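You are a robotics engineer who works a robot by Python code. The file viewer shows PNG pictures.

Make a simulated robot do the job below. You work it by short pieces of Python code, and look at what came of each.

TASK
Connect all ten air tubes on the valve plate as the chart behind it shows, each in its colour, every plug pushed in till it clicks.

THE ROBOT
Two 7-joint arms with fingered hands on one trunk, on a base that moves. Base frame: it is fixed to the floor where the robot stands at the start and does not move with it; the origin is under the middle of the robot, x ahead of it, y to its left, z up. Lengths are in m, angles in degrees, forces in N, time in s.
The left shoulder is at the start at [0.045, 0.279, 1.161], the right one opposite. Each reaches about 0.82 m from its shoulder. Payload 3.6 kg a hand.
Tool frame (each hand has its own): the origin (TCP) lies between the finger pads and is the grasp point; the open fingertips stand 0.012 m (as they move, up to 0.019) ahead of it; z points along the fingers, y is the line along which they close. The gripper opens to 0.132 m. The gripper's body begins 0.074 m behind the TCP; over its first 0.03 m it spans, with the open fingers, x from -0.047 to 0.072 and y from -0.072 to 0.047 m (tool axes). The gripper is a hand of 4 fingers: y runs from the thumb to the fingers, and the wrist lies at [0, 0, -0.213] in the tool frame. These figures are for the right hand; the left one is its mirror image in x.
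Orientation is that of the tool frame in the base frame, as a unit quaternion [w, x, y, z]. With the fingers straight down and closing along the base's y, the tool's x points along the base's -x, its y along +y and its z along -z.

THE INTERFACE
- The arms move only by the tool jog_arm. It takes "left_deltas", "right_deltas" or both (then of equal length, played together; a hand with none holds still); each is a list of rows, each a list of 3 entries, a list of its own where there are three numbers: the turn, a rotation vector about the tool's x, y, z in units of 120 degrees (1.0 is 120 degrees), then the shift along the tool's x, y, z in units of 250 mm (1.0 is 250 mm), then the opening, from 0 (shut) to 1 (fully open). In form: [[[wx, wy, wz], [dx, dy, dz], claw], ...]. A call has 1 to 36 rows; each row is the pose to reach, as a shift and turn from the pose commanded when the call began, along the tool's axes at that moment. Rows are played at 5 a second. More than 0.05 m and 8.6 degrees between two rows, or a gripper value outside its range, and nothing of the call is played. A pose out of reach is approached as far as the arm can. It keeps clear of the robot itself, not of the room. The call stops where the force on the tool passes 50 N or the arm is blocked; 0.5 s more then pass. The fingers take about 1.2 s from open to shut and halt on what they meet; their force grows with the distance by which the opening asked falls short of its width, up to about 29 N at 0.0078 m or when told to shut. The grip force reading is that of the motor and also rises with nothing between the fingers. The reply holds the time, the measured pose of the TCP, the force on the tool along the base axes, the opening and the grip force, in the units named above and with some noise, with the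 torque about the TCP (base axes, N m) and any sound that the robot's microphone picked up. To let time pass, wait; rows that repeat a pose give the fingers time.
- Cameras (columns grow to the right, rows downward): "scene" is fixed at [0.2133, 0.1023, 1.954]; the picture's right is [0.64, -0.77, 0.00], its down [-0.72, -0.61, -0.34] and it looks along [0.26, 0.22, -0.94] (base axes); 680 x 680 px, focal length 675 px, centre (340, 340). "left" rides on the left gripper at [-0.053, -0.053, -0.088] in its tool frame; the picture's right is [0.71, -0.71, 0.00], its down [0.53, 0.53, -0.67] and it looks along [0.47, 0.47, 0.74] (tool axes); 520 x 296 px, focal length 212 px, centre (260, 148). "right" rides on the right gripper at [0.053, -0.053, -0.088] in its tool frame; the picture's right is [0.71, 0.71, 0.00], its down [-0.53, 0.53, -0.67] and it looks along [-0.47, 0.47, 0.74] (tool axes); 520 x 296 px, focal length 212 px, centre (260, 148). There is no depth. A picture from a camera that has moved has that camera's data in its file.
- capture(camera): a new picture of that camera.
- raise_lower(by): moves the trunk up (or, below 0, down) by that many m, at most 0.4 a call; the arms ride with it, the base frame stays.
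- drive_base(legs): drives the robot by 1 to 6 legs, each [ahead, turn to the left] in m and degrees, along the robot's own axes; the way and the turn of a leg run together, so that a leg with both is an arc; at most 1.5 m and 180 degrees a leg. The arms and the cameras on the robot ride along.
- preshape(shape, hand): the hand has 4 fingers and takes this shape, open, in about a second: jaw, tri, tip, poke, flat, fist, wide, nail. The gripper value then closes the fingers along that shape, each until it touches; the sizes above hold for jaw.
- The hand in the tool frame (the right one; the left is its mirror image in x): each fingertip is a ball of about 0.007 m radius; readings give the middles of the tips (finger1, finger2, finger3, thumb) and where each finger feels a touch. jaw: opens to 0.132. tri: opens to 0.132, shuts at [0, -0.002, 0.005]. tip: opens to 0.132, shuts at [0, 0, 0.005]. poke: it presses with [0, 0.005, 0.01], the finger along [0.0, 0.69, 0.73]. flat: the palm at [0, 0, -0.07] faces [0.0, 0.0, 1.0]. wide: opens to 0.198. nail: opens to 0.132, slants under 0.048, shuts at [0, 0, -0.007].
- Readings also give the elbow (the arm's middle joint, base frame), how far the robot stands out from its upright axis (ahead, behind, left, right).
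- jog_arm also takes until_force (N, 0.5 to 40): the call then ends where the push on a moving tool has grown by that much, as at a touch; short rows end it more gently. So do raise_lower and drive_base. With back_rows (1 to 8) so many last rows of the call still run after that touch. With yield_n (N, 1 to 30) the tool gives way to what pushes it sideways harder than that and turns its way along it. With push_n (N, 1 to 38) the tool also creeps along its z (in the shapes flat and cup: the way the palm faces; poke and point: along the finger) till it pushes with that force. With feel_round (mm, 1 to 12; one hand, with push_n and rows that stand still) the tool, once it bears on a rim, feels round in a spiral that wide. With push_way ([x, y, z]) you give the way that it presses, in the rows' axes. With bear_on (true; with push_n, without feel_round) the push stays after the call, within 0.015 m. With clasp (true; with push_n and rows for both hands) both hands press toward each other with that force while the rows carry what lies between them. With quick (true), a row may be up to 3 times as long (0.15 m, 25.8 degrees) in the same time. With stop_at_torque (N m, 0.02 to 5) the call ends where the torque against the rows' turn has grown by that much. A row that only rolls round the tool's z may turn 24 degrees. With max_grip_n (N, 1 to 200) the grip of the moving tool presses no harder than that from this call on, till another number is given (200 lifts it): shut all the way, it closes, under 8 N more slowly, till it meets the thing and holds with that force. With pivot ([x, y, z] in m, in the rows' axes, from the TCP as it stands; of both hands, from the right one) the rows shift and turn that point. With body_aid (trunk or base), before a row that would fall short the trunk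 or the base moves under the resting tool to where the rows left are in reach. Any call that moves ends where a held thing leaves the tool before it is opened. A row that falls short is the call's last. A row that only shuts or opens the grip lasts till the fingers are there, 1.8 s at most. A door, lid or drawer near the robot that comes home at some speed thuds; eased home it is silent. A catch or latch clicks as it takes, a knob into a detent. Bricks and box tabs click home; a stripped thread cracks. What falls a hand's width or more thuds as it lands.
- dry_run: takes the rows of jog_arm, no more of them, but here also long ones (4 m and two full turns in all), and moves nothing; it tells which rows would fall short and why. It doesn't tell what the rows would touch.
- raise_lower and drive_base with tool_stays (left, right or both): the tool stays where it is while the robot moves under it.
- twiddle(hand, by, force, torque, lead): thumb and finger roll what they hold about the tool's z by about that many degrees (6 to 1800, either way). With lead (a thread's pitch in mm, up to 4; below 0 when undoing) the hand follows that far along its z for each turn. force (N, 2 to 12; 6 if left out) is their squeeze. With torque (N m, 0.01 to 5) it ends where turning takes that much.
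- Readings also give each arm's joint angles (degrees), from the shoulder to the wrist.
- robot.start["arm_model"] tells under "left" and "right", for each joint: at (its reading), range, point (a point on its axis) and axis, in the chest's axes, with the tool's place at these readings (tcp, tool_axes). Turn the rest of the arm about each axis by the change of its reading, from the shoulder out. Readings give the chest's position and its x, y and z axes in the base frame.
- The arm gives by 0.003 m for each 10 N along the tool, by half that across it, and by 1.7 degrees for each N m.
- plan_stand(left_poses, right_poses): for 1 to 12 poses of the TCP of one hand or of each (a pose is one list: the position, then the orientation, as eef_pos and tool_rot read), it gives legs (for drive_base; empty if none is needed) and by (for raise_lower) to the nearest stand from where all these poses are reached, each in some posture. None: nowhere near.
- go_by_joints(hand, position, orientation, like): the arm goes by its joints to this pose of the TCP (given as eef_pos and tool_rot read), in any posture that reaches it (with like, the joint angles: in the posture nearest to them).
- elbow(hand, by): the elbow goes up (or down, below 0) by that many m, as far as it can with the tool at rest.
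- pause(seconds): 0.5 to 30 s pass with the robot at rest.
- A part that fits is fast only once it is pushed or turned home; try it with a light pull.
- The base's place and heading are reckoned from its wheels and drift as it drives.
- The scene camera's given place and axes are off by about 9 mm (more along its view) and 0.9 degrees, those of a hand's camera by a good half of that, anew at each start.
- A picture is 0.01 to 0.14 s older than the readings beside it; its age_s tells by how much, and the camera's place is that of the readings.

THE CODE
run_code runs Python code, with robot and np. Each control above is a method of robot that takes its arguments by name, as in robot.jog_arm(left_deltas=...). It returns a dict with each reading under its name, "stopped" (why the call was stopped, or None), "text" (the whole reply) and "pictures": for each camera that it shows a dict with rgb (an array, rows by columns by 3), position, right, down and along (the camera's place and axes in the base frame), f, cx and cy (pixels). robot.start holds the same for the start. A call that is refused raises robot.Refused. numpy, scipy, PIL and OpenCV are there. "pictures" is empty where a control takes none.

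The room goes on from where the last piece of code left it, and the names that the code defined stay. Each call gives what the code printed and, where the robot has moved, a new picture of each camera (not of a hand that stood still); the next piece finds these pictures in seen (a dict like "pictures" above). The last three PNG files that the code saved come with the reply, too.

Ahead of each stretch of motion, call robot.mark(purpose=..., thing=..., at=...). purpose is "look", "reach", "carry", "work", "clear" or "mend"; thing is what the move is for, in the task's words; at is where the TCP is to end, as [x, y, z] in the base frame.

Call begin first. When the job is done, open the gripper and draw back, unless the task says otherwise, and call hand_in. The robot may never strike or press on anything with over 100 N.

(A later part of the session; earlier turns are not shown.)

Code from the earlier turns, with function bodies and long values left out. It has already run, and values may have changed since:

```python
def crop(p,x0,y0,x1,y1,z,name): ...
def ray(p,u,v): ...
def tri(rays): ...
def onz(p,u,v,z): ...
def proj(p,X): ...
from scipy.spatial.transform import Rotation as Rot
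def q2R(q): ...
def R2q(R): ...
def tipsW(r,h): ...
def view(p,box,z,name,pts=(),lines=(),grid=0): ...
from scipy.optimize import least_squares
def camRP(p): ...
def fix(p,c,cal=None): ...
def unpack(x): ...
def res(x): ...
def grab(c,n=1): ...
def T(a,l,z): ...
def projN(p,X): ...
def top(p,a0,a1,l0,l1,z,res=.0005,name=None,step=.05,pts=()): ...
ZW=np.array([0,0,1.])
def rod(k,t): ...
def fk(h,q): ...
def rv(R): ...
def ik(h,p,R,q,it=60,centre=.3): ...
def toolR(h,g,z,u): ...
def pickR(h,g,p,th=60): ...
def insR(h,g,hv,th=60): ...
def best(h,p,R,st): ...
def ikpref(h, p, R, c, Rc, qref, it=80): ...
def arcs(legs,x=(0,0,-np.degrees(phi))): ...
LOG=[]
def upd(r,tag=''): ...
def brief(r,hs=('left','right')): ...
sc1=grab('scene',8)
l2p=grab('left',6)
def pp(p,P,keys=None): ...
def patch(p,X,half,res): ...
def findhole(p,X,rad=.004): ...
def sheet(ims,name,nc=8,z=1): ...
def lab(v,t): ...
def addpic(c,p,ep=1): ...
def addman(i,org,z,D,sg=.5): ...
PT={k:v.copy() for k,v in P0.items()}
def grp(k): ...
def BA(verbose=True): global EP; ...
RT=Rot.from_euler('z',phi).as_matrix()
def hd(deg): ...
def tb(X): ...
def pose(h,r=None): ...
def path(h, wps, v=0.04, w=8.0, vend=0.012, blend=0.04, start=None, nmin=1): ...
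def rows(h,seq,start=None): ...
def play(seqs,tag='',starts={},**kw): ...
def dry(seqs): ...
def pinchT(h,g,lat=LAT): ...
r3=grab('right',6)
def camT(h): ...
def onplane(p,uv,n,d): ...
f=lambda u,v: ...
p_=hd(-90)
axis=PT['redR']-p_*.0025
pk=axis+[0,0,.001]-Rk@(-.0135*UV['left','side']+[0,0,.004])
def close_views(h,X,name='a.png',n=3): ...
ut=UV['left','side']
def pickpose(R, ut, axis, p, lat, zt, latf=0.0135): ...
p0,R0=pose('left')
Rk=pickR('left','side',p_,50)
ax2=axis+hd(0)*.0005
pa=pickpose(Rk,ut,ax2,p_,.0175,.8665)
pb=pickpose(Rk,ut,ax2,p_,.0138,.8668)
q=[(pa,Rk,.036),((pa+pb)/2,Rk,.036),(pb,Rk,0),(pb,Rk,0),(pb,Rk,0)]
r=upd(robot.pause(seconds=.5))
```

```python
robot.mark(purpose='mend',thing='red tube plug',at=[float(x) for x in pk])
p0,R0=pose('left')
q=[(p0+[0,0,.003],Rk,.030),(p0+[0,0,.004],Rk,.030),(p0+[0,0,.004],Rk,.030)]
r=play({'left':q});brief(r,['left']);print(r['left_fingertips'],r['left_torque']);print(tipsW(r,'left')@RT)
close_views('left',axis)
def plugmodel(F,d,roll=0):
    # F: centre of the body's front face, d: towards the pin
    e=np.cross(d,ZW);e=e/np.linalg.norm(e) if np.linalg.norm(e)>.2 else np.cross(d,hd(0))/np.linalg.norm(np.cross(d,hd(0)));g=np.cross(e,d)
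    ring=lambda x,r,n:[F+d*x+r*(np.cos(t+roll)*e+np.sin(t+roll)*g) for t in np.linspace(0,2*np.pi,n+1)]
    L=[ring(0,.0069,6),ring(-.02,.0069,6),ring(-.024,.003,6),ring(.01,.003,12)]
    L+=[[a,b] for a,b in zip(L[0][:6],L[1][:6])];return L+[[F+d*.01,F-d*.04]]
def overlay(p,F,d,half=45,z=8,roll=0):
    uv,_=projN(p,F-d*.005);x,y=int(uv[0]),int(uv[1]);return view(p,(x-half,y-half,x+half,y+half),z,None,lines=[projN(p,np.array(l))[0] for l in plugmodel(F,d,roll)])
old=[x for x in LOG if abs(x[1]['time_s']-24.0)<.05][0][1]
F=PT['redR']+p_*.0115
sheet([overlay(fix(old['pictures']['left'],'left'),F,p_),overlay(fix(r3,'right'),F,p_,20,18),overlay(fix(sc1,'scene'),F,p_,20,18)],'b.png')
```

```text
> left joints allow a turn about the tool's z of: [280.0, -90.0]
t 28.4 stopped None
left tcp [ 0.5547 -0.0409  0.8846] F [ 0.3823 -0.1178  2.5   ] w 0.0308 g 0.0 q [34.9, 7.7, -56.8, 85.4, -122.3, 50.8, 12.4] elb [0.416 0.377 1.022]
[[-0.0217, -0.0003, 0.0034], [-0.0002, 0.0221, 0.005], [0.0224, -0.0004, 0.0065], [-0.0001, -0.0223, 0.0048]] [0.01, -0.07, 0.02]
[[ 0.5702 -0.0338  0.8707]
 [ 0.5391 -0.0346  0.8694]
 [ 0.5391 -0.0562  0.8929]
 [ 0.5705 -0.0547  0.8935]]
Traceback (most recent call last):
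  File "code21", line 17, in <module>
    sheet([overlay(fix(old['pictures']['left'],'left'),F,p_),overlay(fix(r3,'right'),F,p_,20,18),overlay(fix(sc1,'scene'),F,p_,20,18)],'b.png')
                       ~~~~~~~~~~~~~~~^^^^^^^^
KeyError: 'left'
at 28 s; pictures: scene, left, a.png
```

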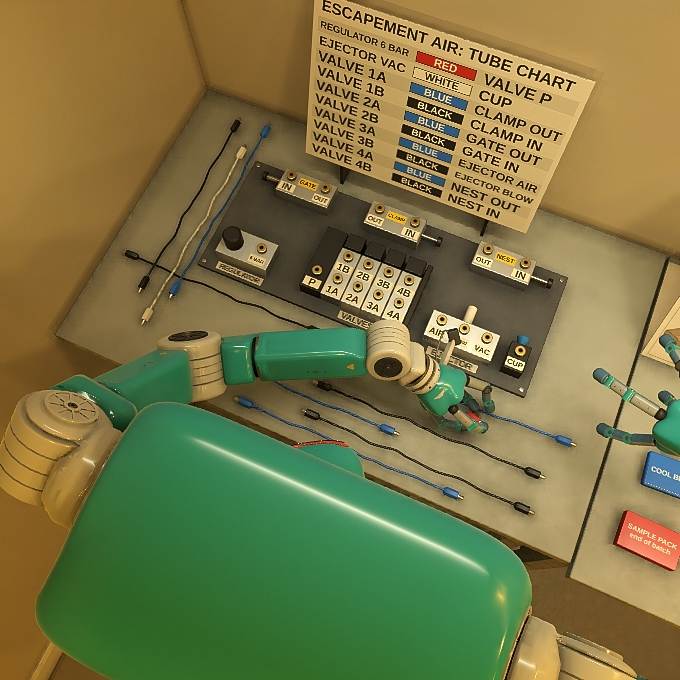

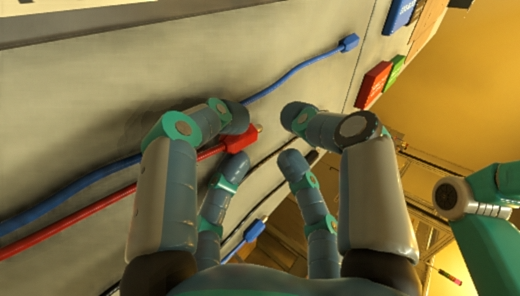

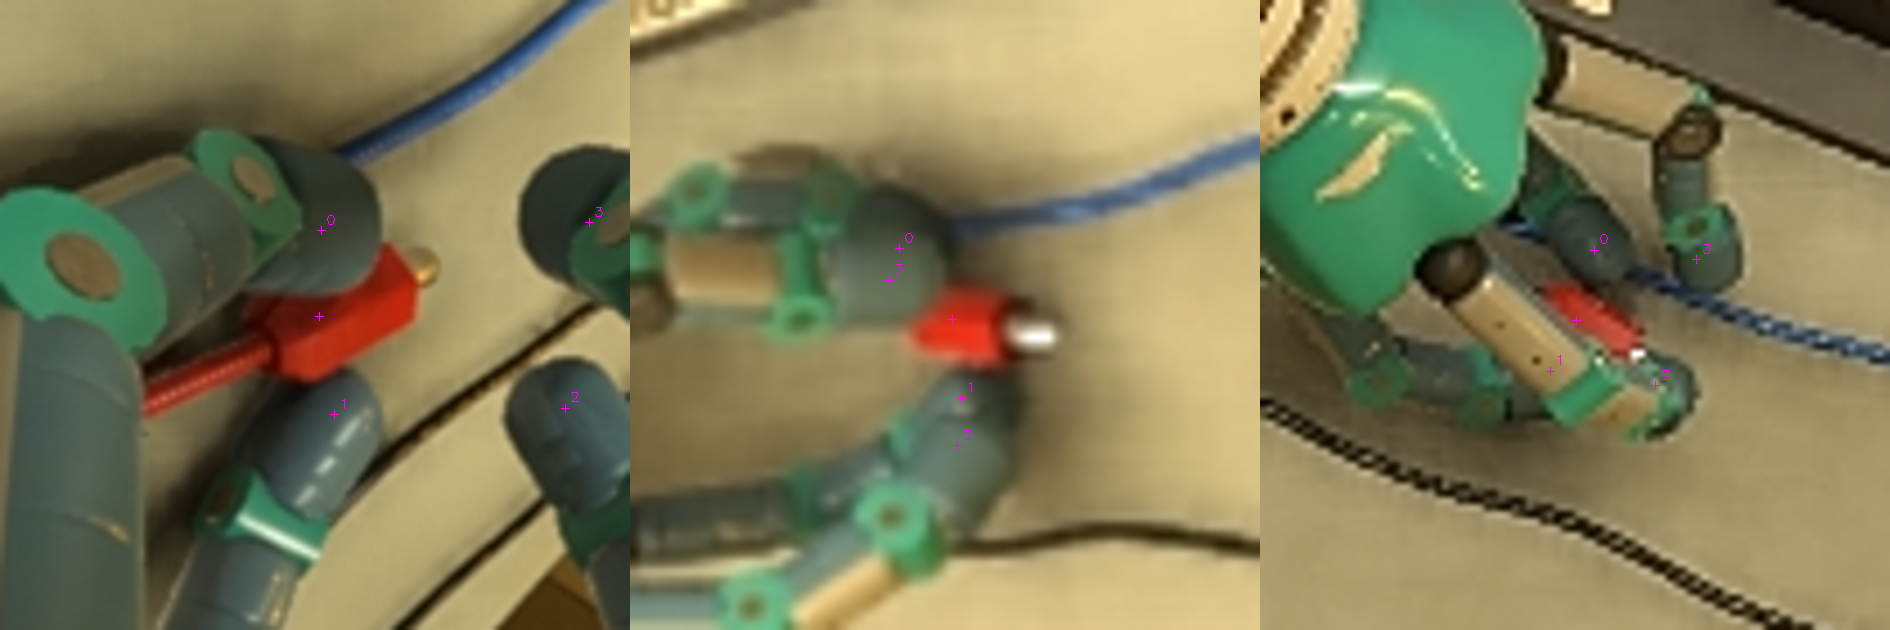

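```python
l4=grab('left',5);r4=grab('right',6);sc4=grab('scene',6)
F=PT['redR']+p_*.0115
a=view(fix(l4,'left'),(205,105,285,175),14,'a.png')
sheet([overlay(fix(l4,'left'),F,p_,40,8),overlay(fix(r4,'right'),F,p_,20,16),overlay(fix(r3,'right'),F,p_,20,16),overlay(fix(sc1,'scene'),F,p_,20,16),overlay(fix(sc4,'scene'),F,p_,20,16),overlay(fix(l2p,'left'),PT['bl2R']+p_*.0115,p_,40,8)],'b.png',3)
print(r['pictures'].keys())
```

```text
dict_keys([])
at 28 s; pictures: a.png, b.png
```

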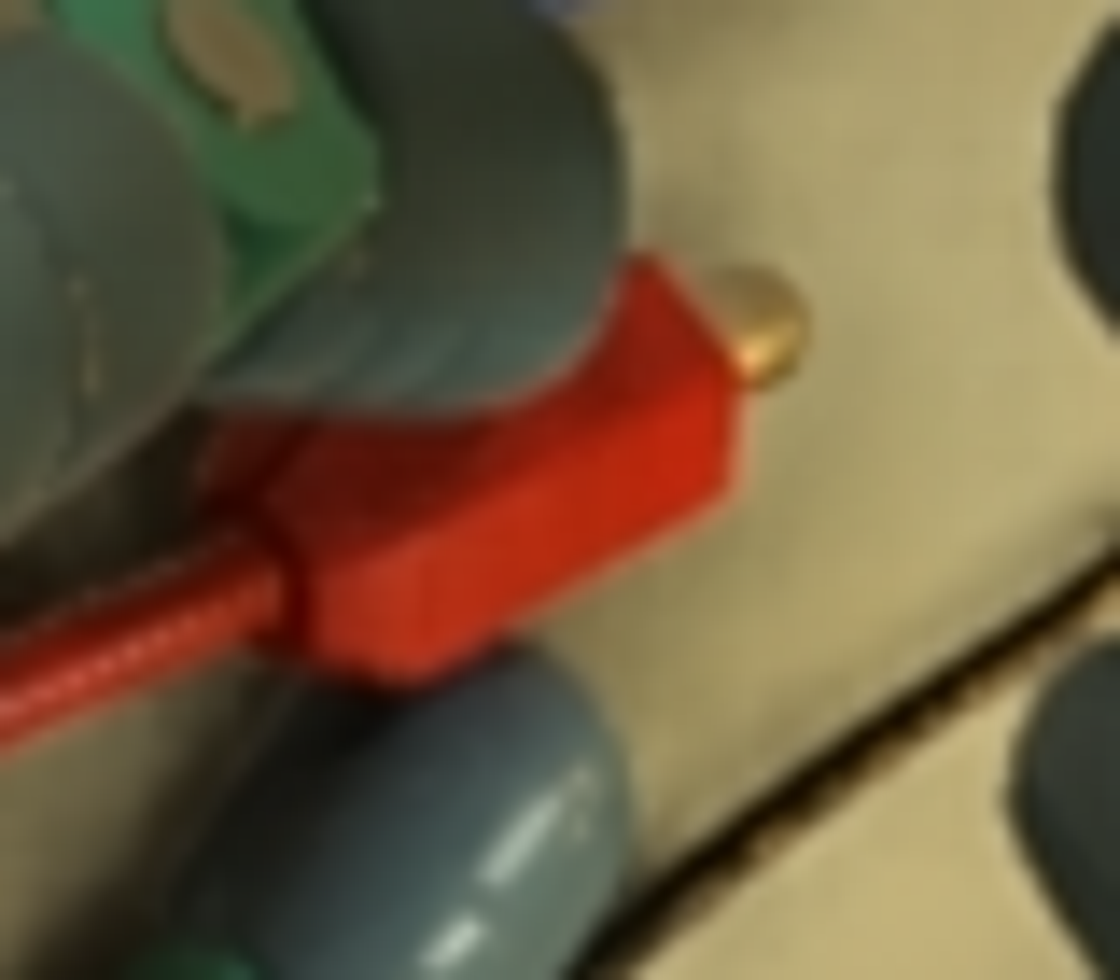

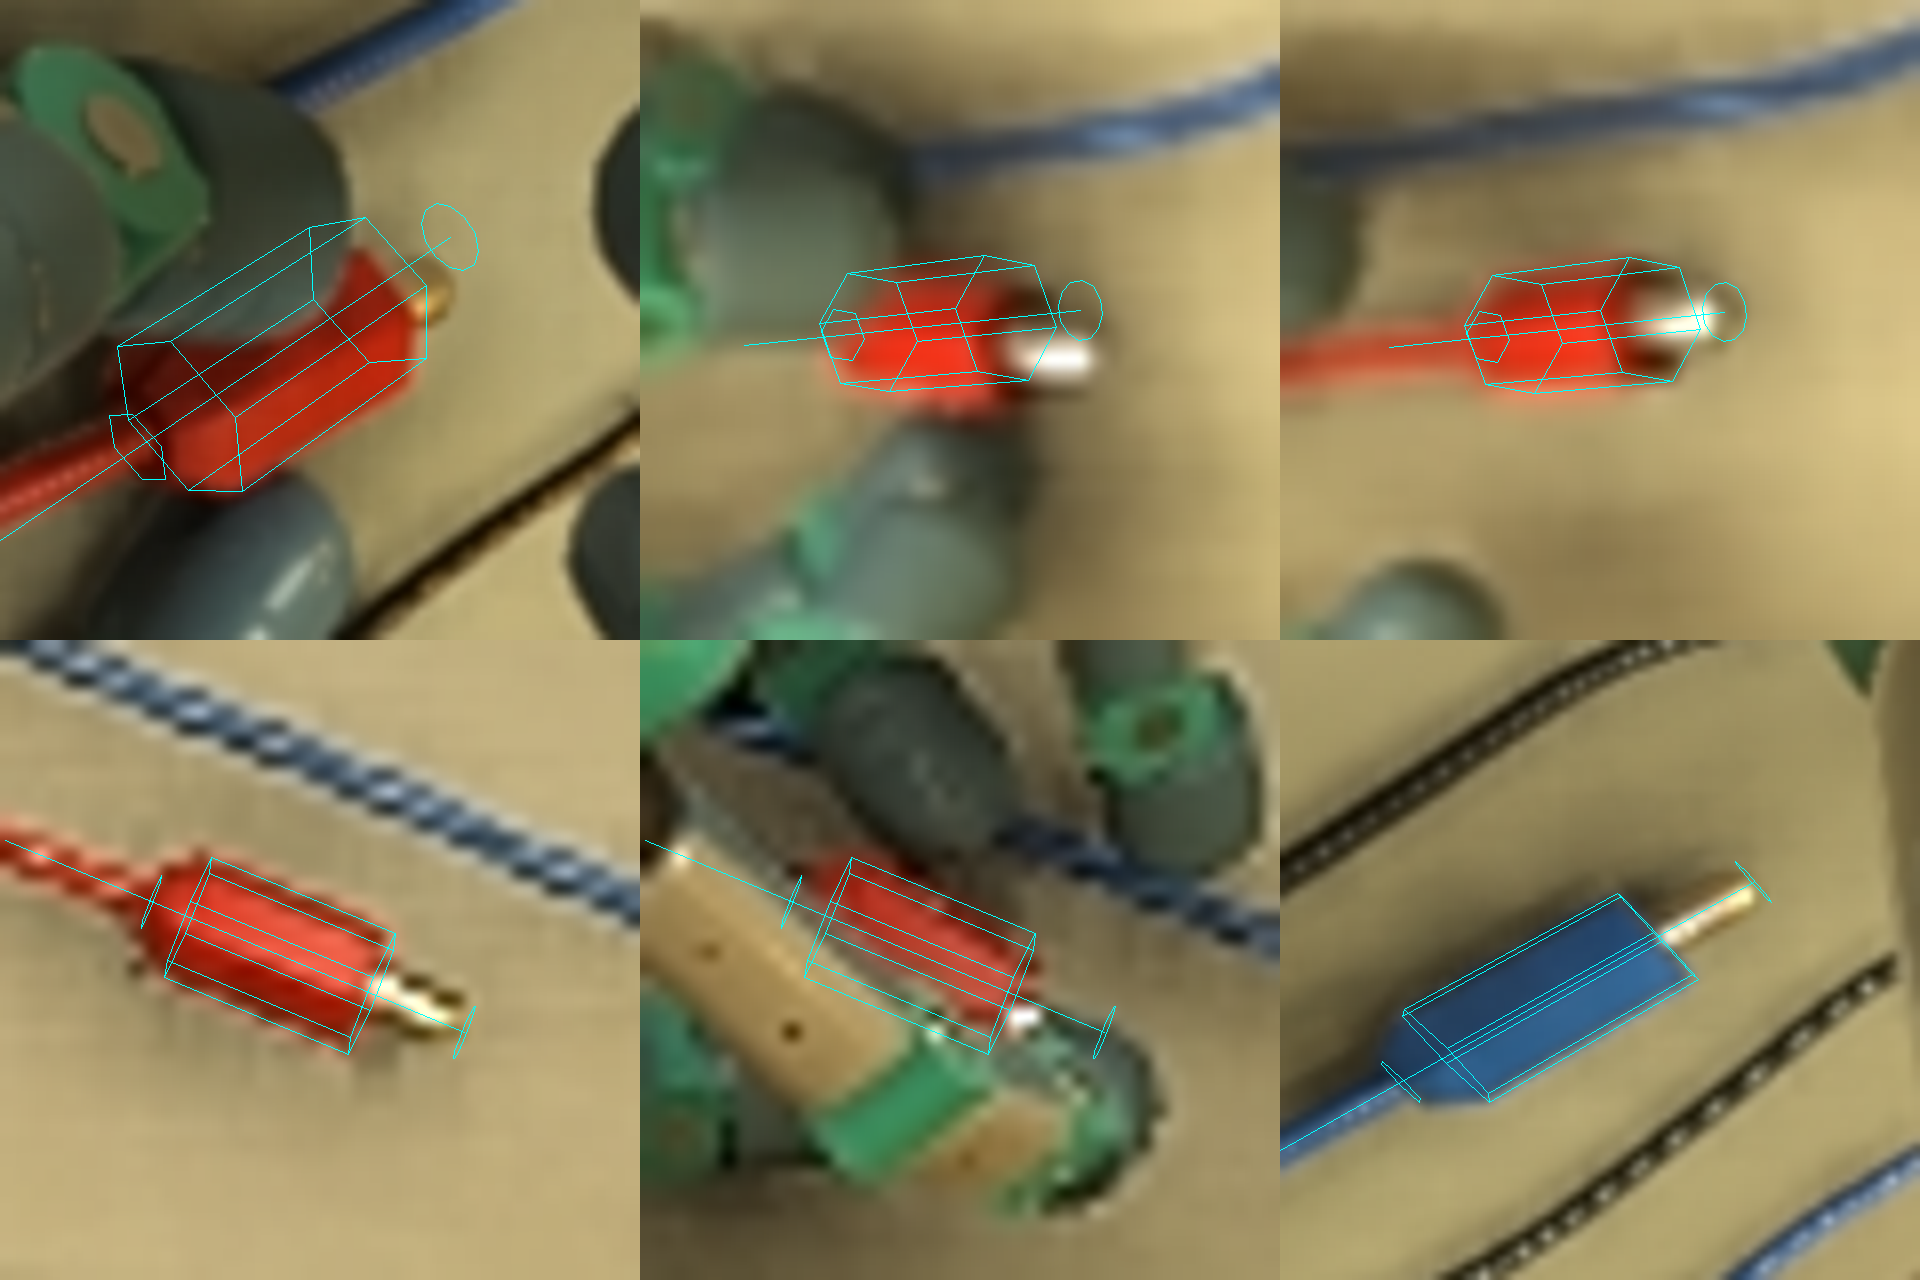

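```python
def pv(F,d,x,r,t):
    e=np.cross(d,ZW);e/=np.linalg.norm(e);g=np.cross(e,d);t=np.radians(t);return F+d*x+r*(np.cos(t)*e+np.sin(t)*g)
P4=fix(l4,'left');R4=fix(r4,'right')
mk=[(0,.0069,180,645,250),(0,.0069,120,742,358),(0,.0069,60,738,495),(-.02,.0069,60,425,685),(-.02,.0069,120,425,545),(.0078,0,0,758,326),(-.025,0,0,262,585)]
def f(x):
    F=T(*x[:3]);d=hd(x[3]);o=[]
    for a,b,c,u,v in mk:o+=list((proj(P4,pv(F,d,a,b,c))-[205+u/14,105+v/14])/.5)
    o+=list((proj(R4,F+d*.0078)-(np.array(proj(R4,PT['redR']+p_*.0065)).astype(int)-20+np.array([1075-640,357])/16))/.5)
    return np.r_[o,(x[2]-.8662)/.0007]
o=least_squares(f,[.553,-.05,.866,-100],x_scale=[.001,.001,.001,1]);print(o.x,o.fun.round(1))
F=T(*o.x[:3]);dd=hd(o.x[3])
sheet([overlay(P4,F,dd,40,8),overlay(R4,F,dd,20,16),overlay(fix(sc4,'scene'),F,dd,20,16)],'b.png',3)
```

```text
[  0.5503  -0.0506   0.8654 -97.757 ] [ 2.  -0.6  1.9  1.1  0.6  0.3  0.  -0.7  0.6 -0.7  0.1 -0.4 -4.4  1.7  1.6 -0.9 -1.1]
at 28 s; pictures: b.png
```

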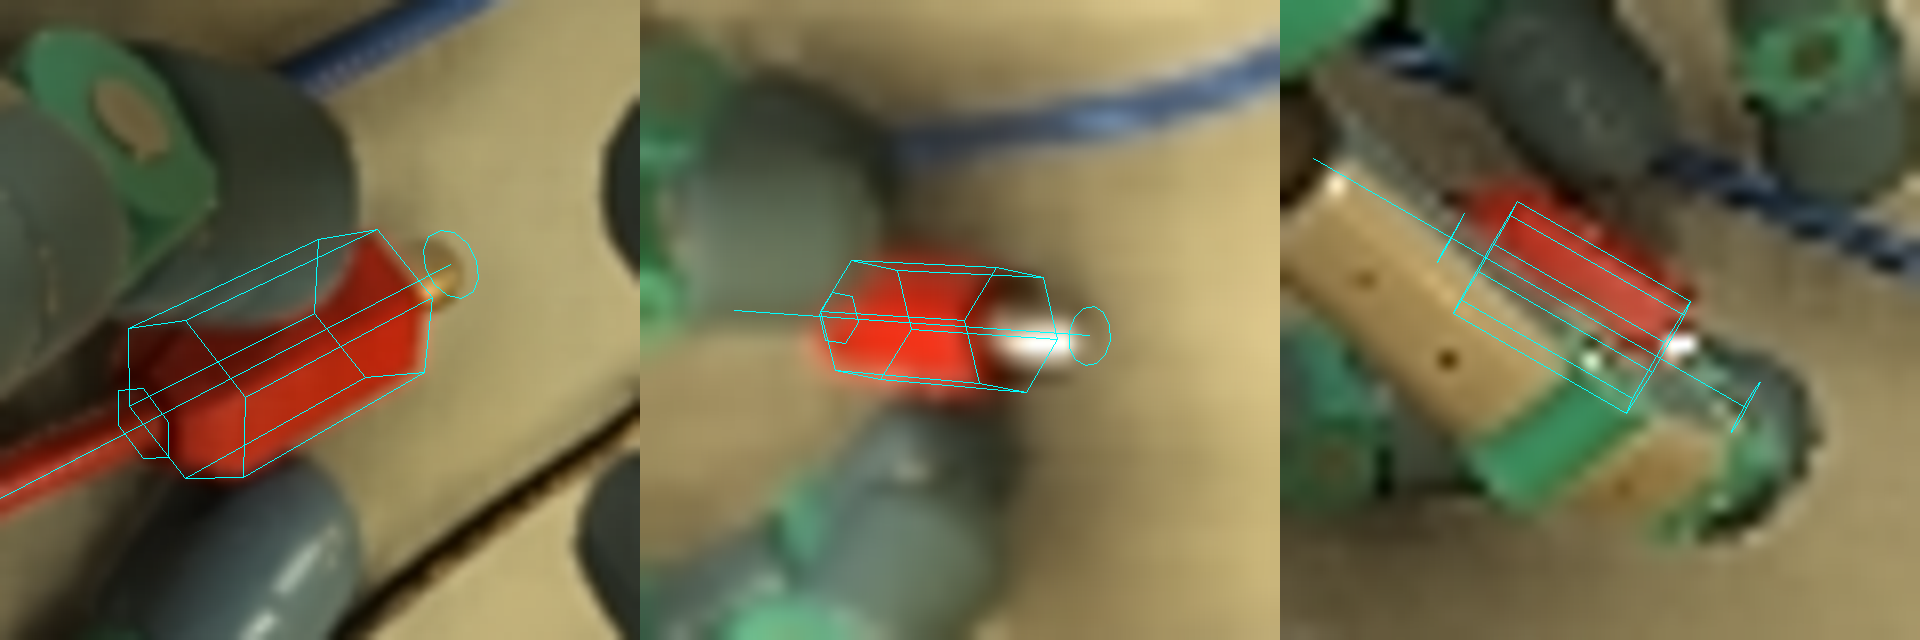

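```python
def tipinfo(r,h):
    print('  tips',r[h+'_fingertips'],'touch',r.get(h+'_touch'),'tq',tb(r[h+'_torque']),'meanF',tb(r[h+'_mean force']) if h+'_mean force' in r else None);print((tipsW(r,h)@RT).round(4).tolist())
p_=hd(-98);axis=T(.5507,-.0503,.866)-p_*.013;Rk=pickR('left','side',p_,48)
robot.mark(purpose='reach',thing='red tube plug',at=[float(x) for x in pk])
pa=pickpose(Rk,ut,axis,p_,.014,.8705,.013);pb=pickpose(Rk,ut,axis,p_,.014,.8672,.013);print(tb(pa),tb(pb))
p0,R0=pose('left');Rm=R0@Rot.from_rotvec(rv(R0.T@Rk)/2).as_matrix()
q=[((p0+pa)/2,Rm,.0255),(pa,Rk,.0255),(pb,Rk,.0255),(pb,Rk,.0255),(pb,Rk,.0255)]
r=play({'left':q},max_grip_n=6);brief(r,['left']);tipinfo(r,'left')
close_views('left',axis)
```

```text
[ 0.5518 -0.0427  0.8842] [ 0.5518 -0.0427  0.8809]
  > left_mean force: [0.16, 0.42, 2.21]
  > left_touch: [-, [-0.0038, 0.0225, 0.0087], -, -]
  > right_mean force: [-0.03, 0.21, 0.43]
  > left joints allow a turn about the tool's z of: [180.0, -110.0]
t 29.6 stopped None
left tcp [ 0.5521 -0.0431  0.8811] F [ 0.4261 -0.6545  2.7   ] w 0.0241 g 0.1 q [39.1, 6.9, -57.8, 80.4, -114.0, 53.9, 3.0] elb [0.437 0.366 1.033]
  tips [[-0.0175, -0.0003, 0.0055], [0.0003, 0.0185, 0.0058], [0.019, -0.0001, 0.0044], [-0.0003, -0.0187, 0.006]] touch [None, [-0.0038, 0.0225, 0.0087], None, None] tq [ 0.0162 -0.0154 -0.01  ] meanF [0.2766 0.3542 2.21  ]
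[[0.5651, -0.0408, 0.8684], [0.5395, -0.037, 0.8676], [0.5371, -0.0535, 0.8882], [0.5636, -0.058, 0.8868]]
at 30 s; pictures: scene, left, a.png
```

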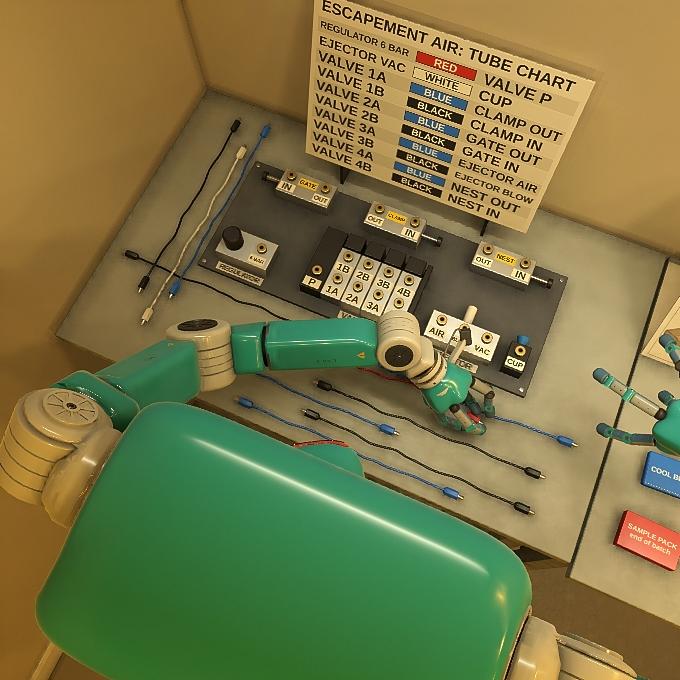

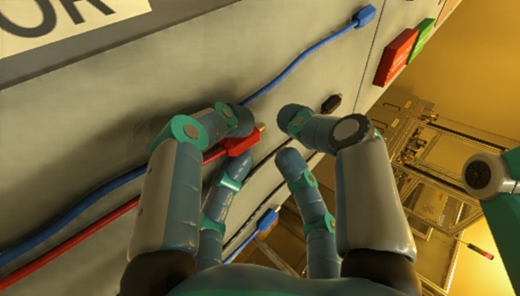

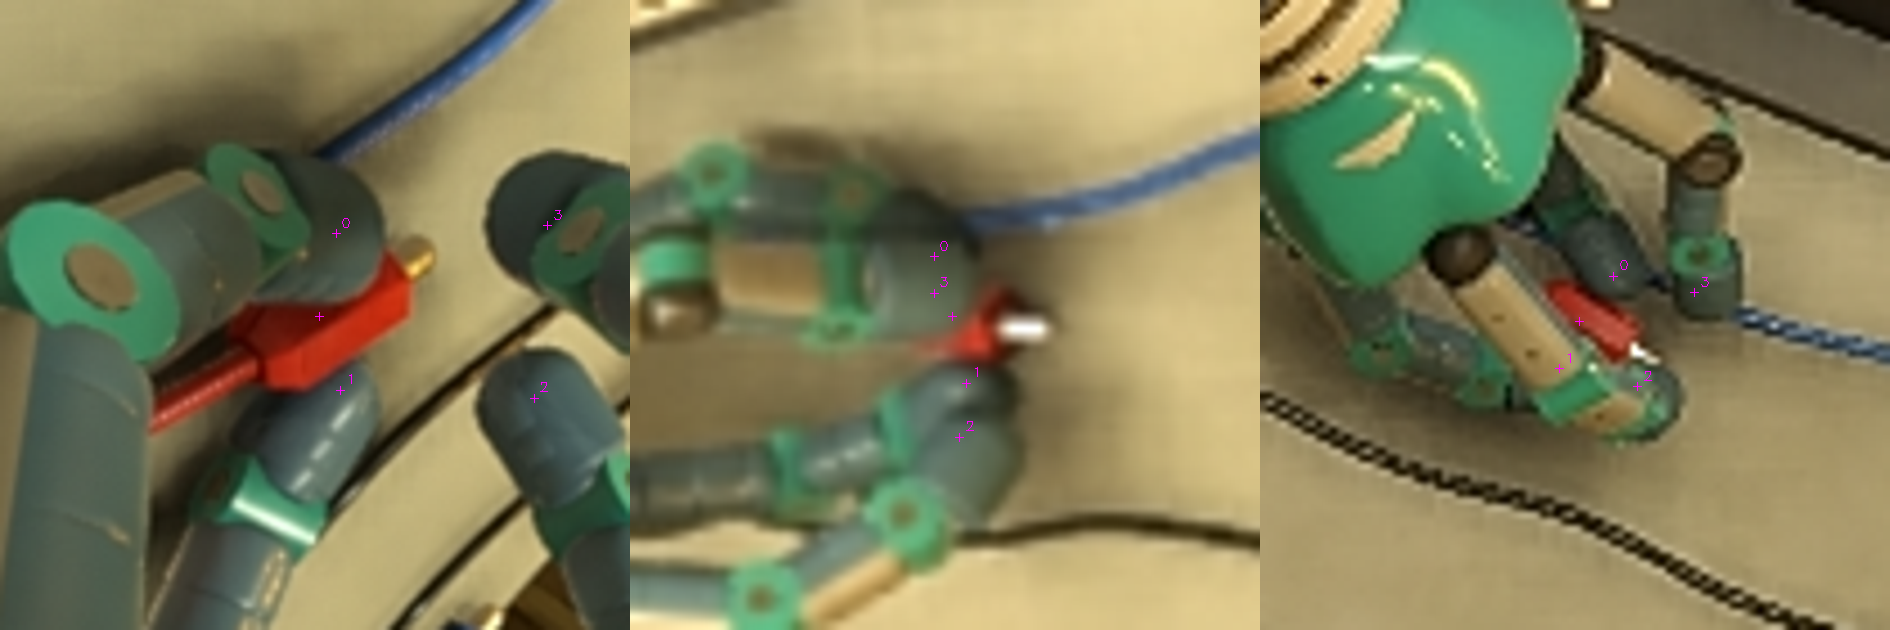

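```python
p0,R0=pose('left');pa=p0+[0,0,.0008]
q=[(pa,R0,.0255),(pa,R0,.014),(pa,R0,.014),(pa,R0,.014),(pa,R0,.014)]
r=play({'left':q},max_grip_n=7);brief(r,['left']);tipinfo(r,'left')
close_views('left',axis)
```

```text
> left_mean force: [0.16, 0.68, 1.03]
  > left_touch: [[-0.0127, 0.0031, 0.0076], [-0.004, 0.0127, 0.0063], -, -]
  > right_mean force: [0.2, -0.3, 0.0]
  > left joints allow a turn about the tool's z of: [180.0, -110.0]
t 31.7 stopped None
left tcp [ 0.5526 -0.043   0.8814] F [0.1106 0.6984 2.8   ] w 0.0141 g 0.0 q [39.2, 6.9, -57.7, 80.4, -114.0, 54.0, 3.1] elb [0.434 0.367 1.034]
  tips [[-0.0151, 0.0002, 0.0072], [0.0, 0.014, 0.0044], [0.013, -0.0003, 0.0061], [0.0, -0.0142, 0.0048]] touch [[-0.0127, 0.0031, 0.0076], [-0.004, 0.0127, 0.0063], None, None] tq [ 0.0096 -0.0029  0.    ] meanF [0.3532 0.6027 1.03  ]
[[0.5633, -0.0425, 0.8686], [0.5432, -0.0383, 0.8711], [0.5422, -0.0525, 0.8843], [0.5611, -0.0545, 0.8857]]
at 32 s; pictures: scene, left, a.png
```

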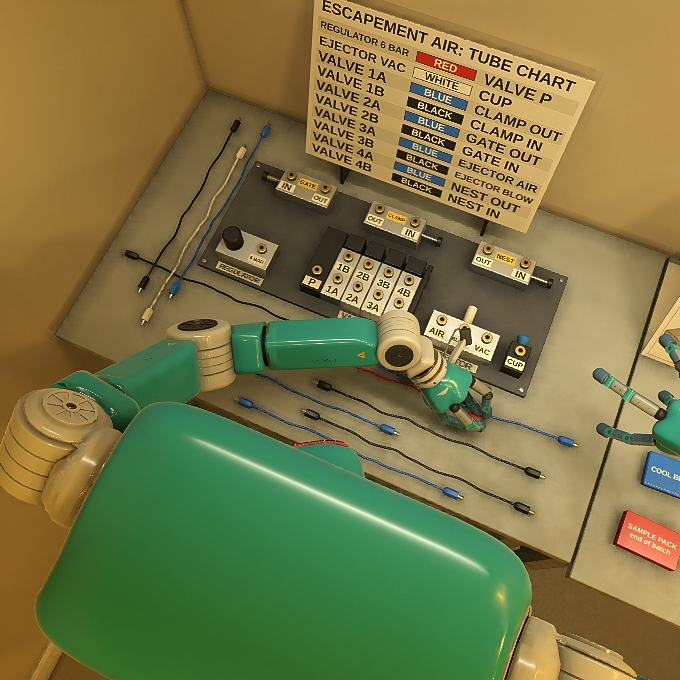

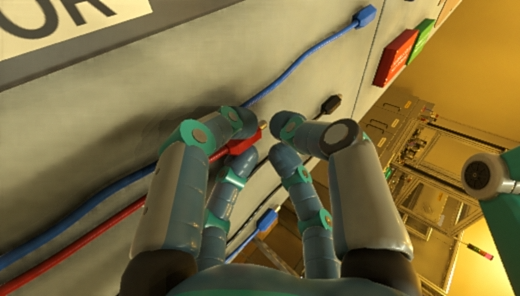

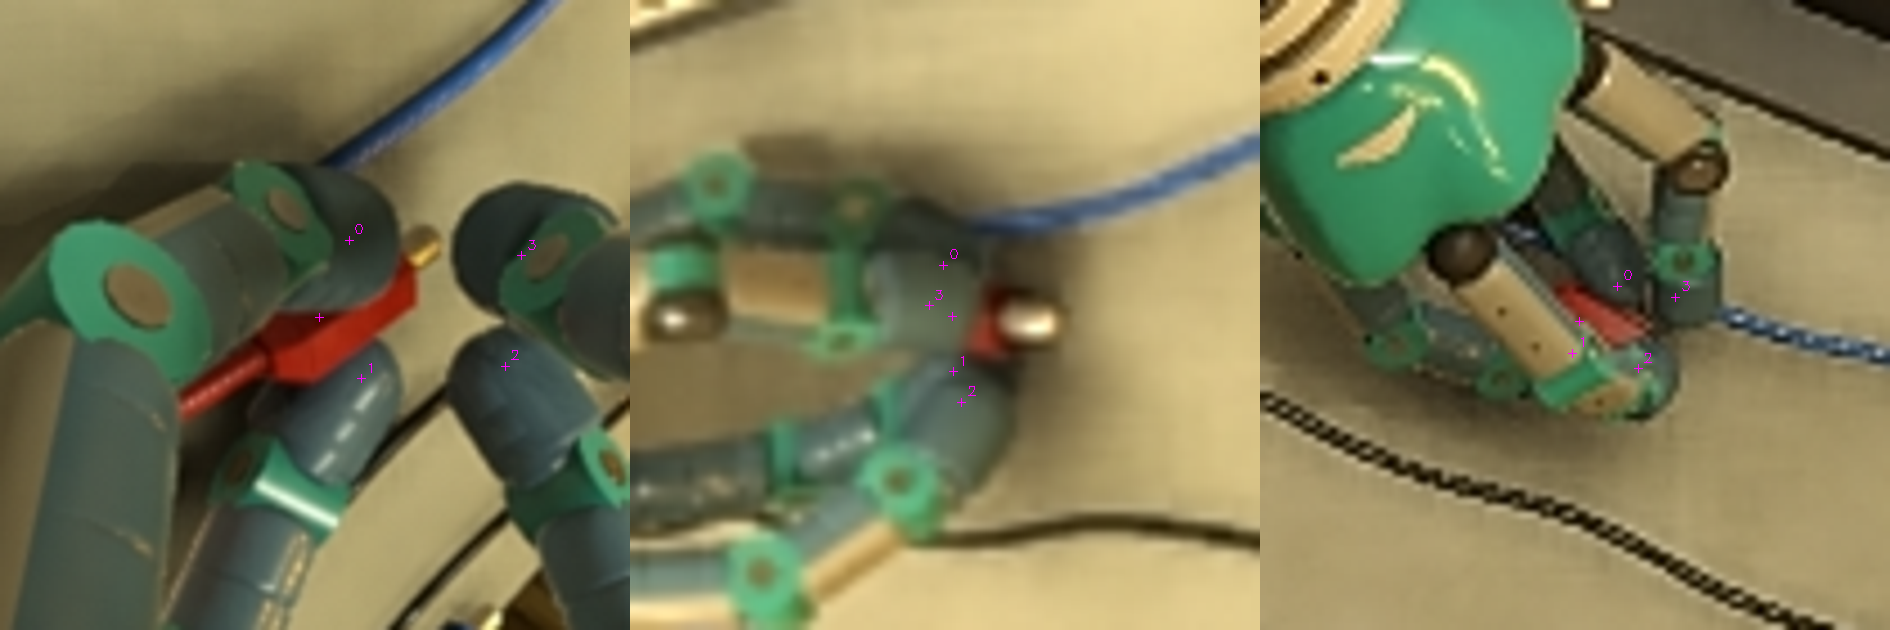

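```python
p0,R0=pose('left')
robot.mark(purpose='carry',thing='red tube plug',at=[float(x) for x in PT['REG']+[0,0,.02]])
q=[(p0,R0,.009),(p0,R0,.009),(p0+[0,0,.006],R0,.009),(p0+[0,0,.016],R0,.009),(p0+[0,0,.03],R0,.009),(p0+[0,0,.03],R0,.009)]
r=play({'left':q},max_grip_n=7);brief(r,['left']);tipinfo(r,'left')
close_views('left',axis+[0,0,.03])
```

```text
> left_touch: [[-0.0125, 0.0043, 0.01], [-0.0037, 0.0113, 0.0084], -, -]
  > left joints allow a turn about the tool's z of: [190.0, -110.0]
t 33.7 stopped None
left tcp [ 0.5516 -0.0438  0.9101] F [0.7063 0.9334 0.3   ] w 0.0127 g 6.7 q [40.9, 8.0, -56.8, 85.0, -114.8, 56.7, 7.8] elb [0.442 0.372 1.042]
  tips [[-0.0126, 0.0008, 0.0059], [-0.0004, 0.0131, 0.0055], [0.0067, 0.0004, 0.0019], [0.0004, -0.0081, 0.0018]] touch [[-0.0125, 0.0043, 0.01], [-0.0037, 0.0113, 0.0084], None, None] tq [0.0154 0.0162 0.    ] meanF None
[[0.5601, -0.043, 0.8991], [0.543, -0.0403, 0.8993], [0.546, -0.0475, 0.9121], [0.5562, -0.0499, 0.9134]]
at 34 s; pictures: scene, left, a.png
```

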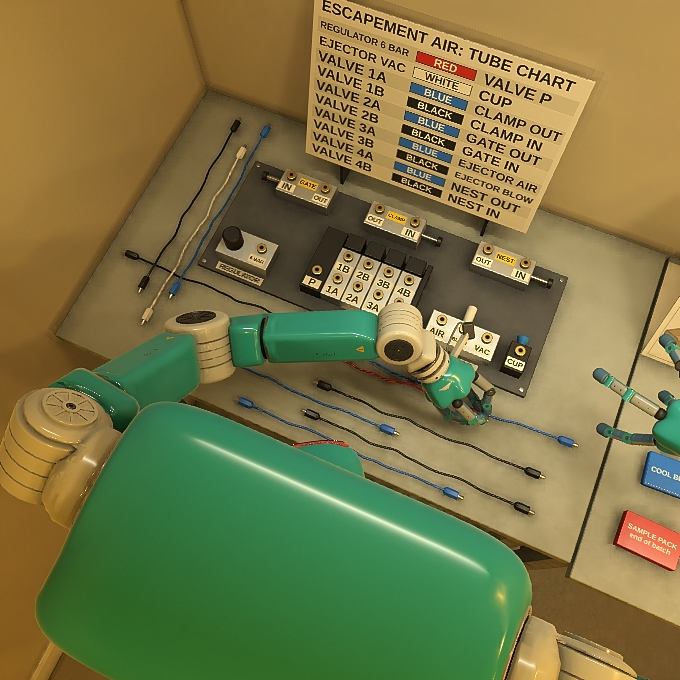

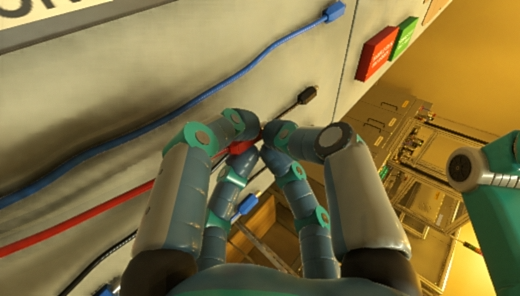

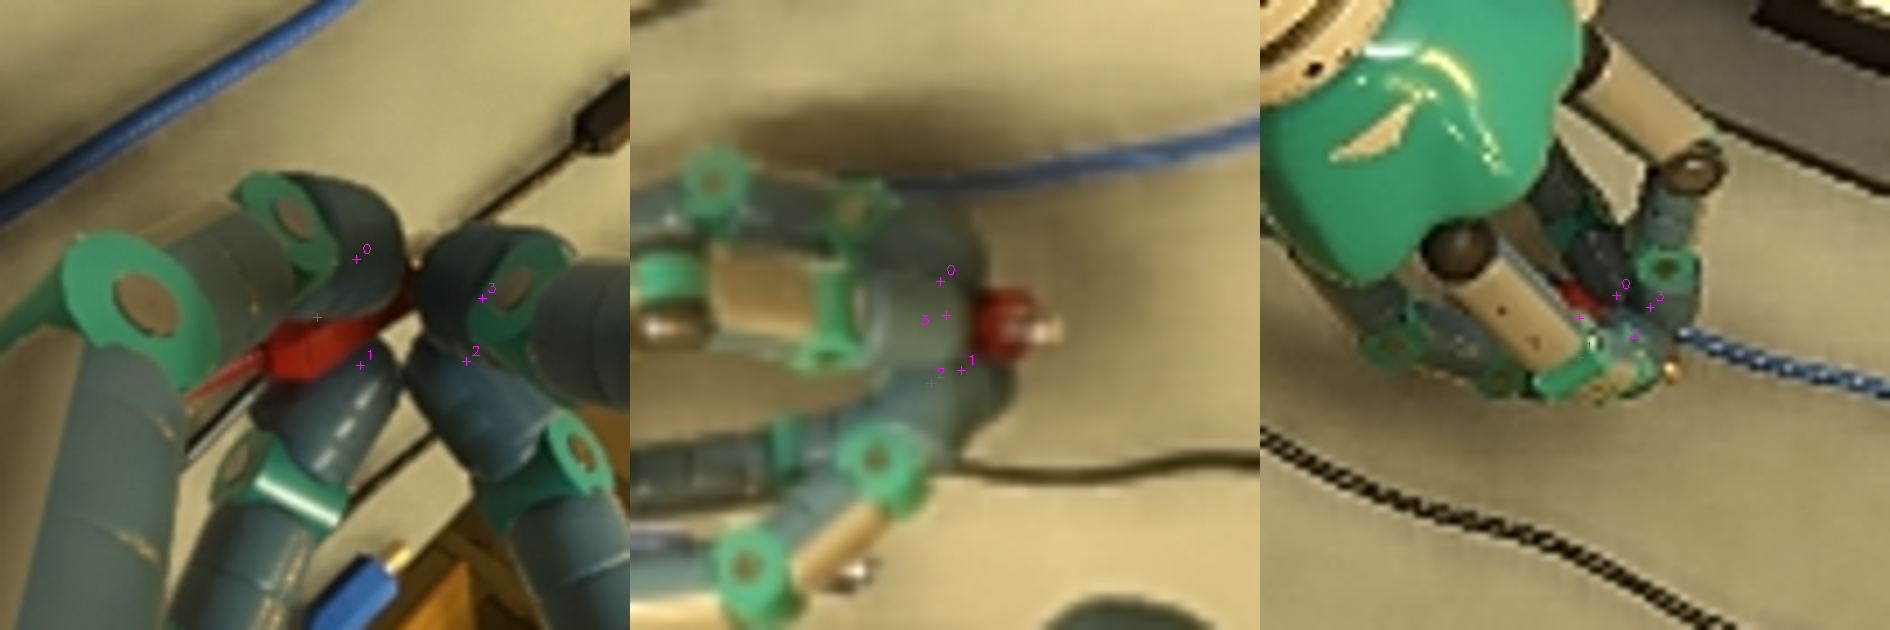

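```python
l5=grab('left',5);r5=grab('right',8);sc5=grab('scene',8)
pL,RL=pose('left');F5=T(.5507,-.0503,.866)+(pL-LOG[-2][1]['left_eef_pos'])
Ps=[fix(l5,'left'),fix(r5,'right'),fix(sc5,'scene')]
def nov(p,F,d,half,z):
    uv,_=projN(p,F-d*.005);x,y=int(uv[0]),int(uv[1]);print(x-half,y-half,z);return view(p,(x-half,y-half,x+half,y+half),z,None)
sheet([overlay(Ps[0],F5,p_,40,8),overlay(Ps[1],F5,p_,20,16),overlay(Ps[2],F5,p_,20,16),nov(Ps[0],F5,p_,40,8),nov(Ps[1],F5,p_,20,16),nov(Ps[2],F5,p_,20,16)],'b.png',3)
view(Ps[1],(200,60,400,220),7,'a.png')
```

```text
209 93 8
296 131 16
459 396 16
at 34 s; pictures: b.png, a.png
```

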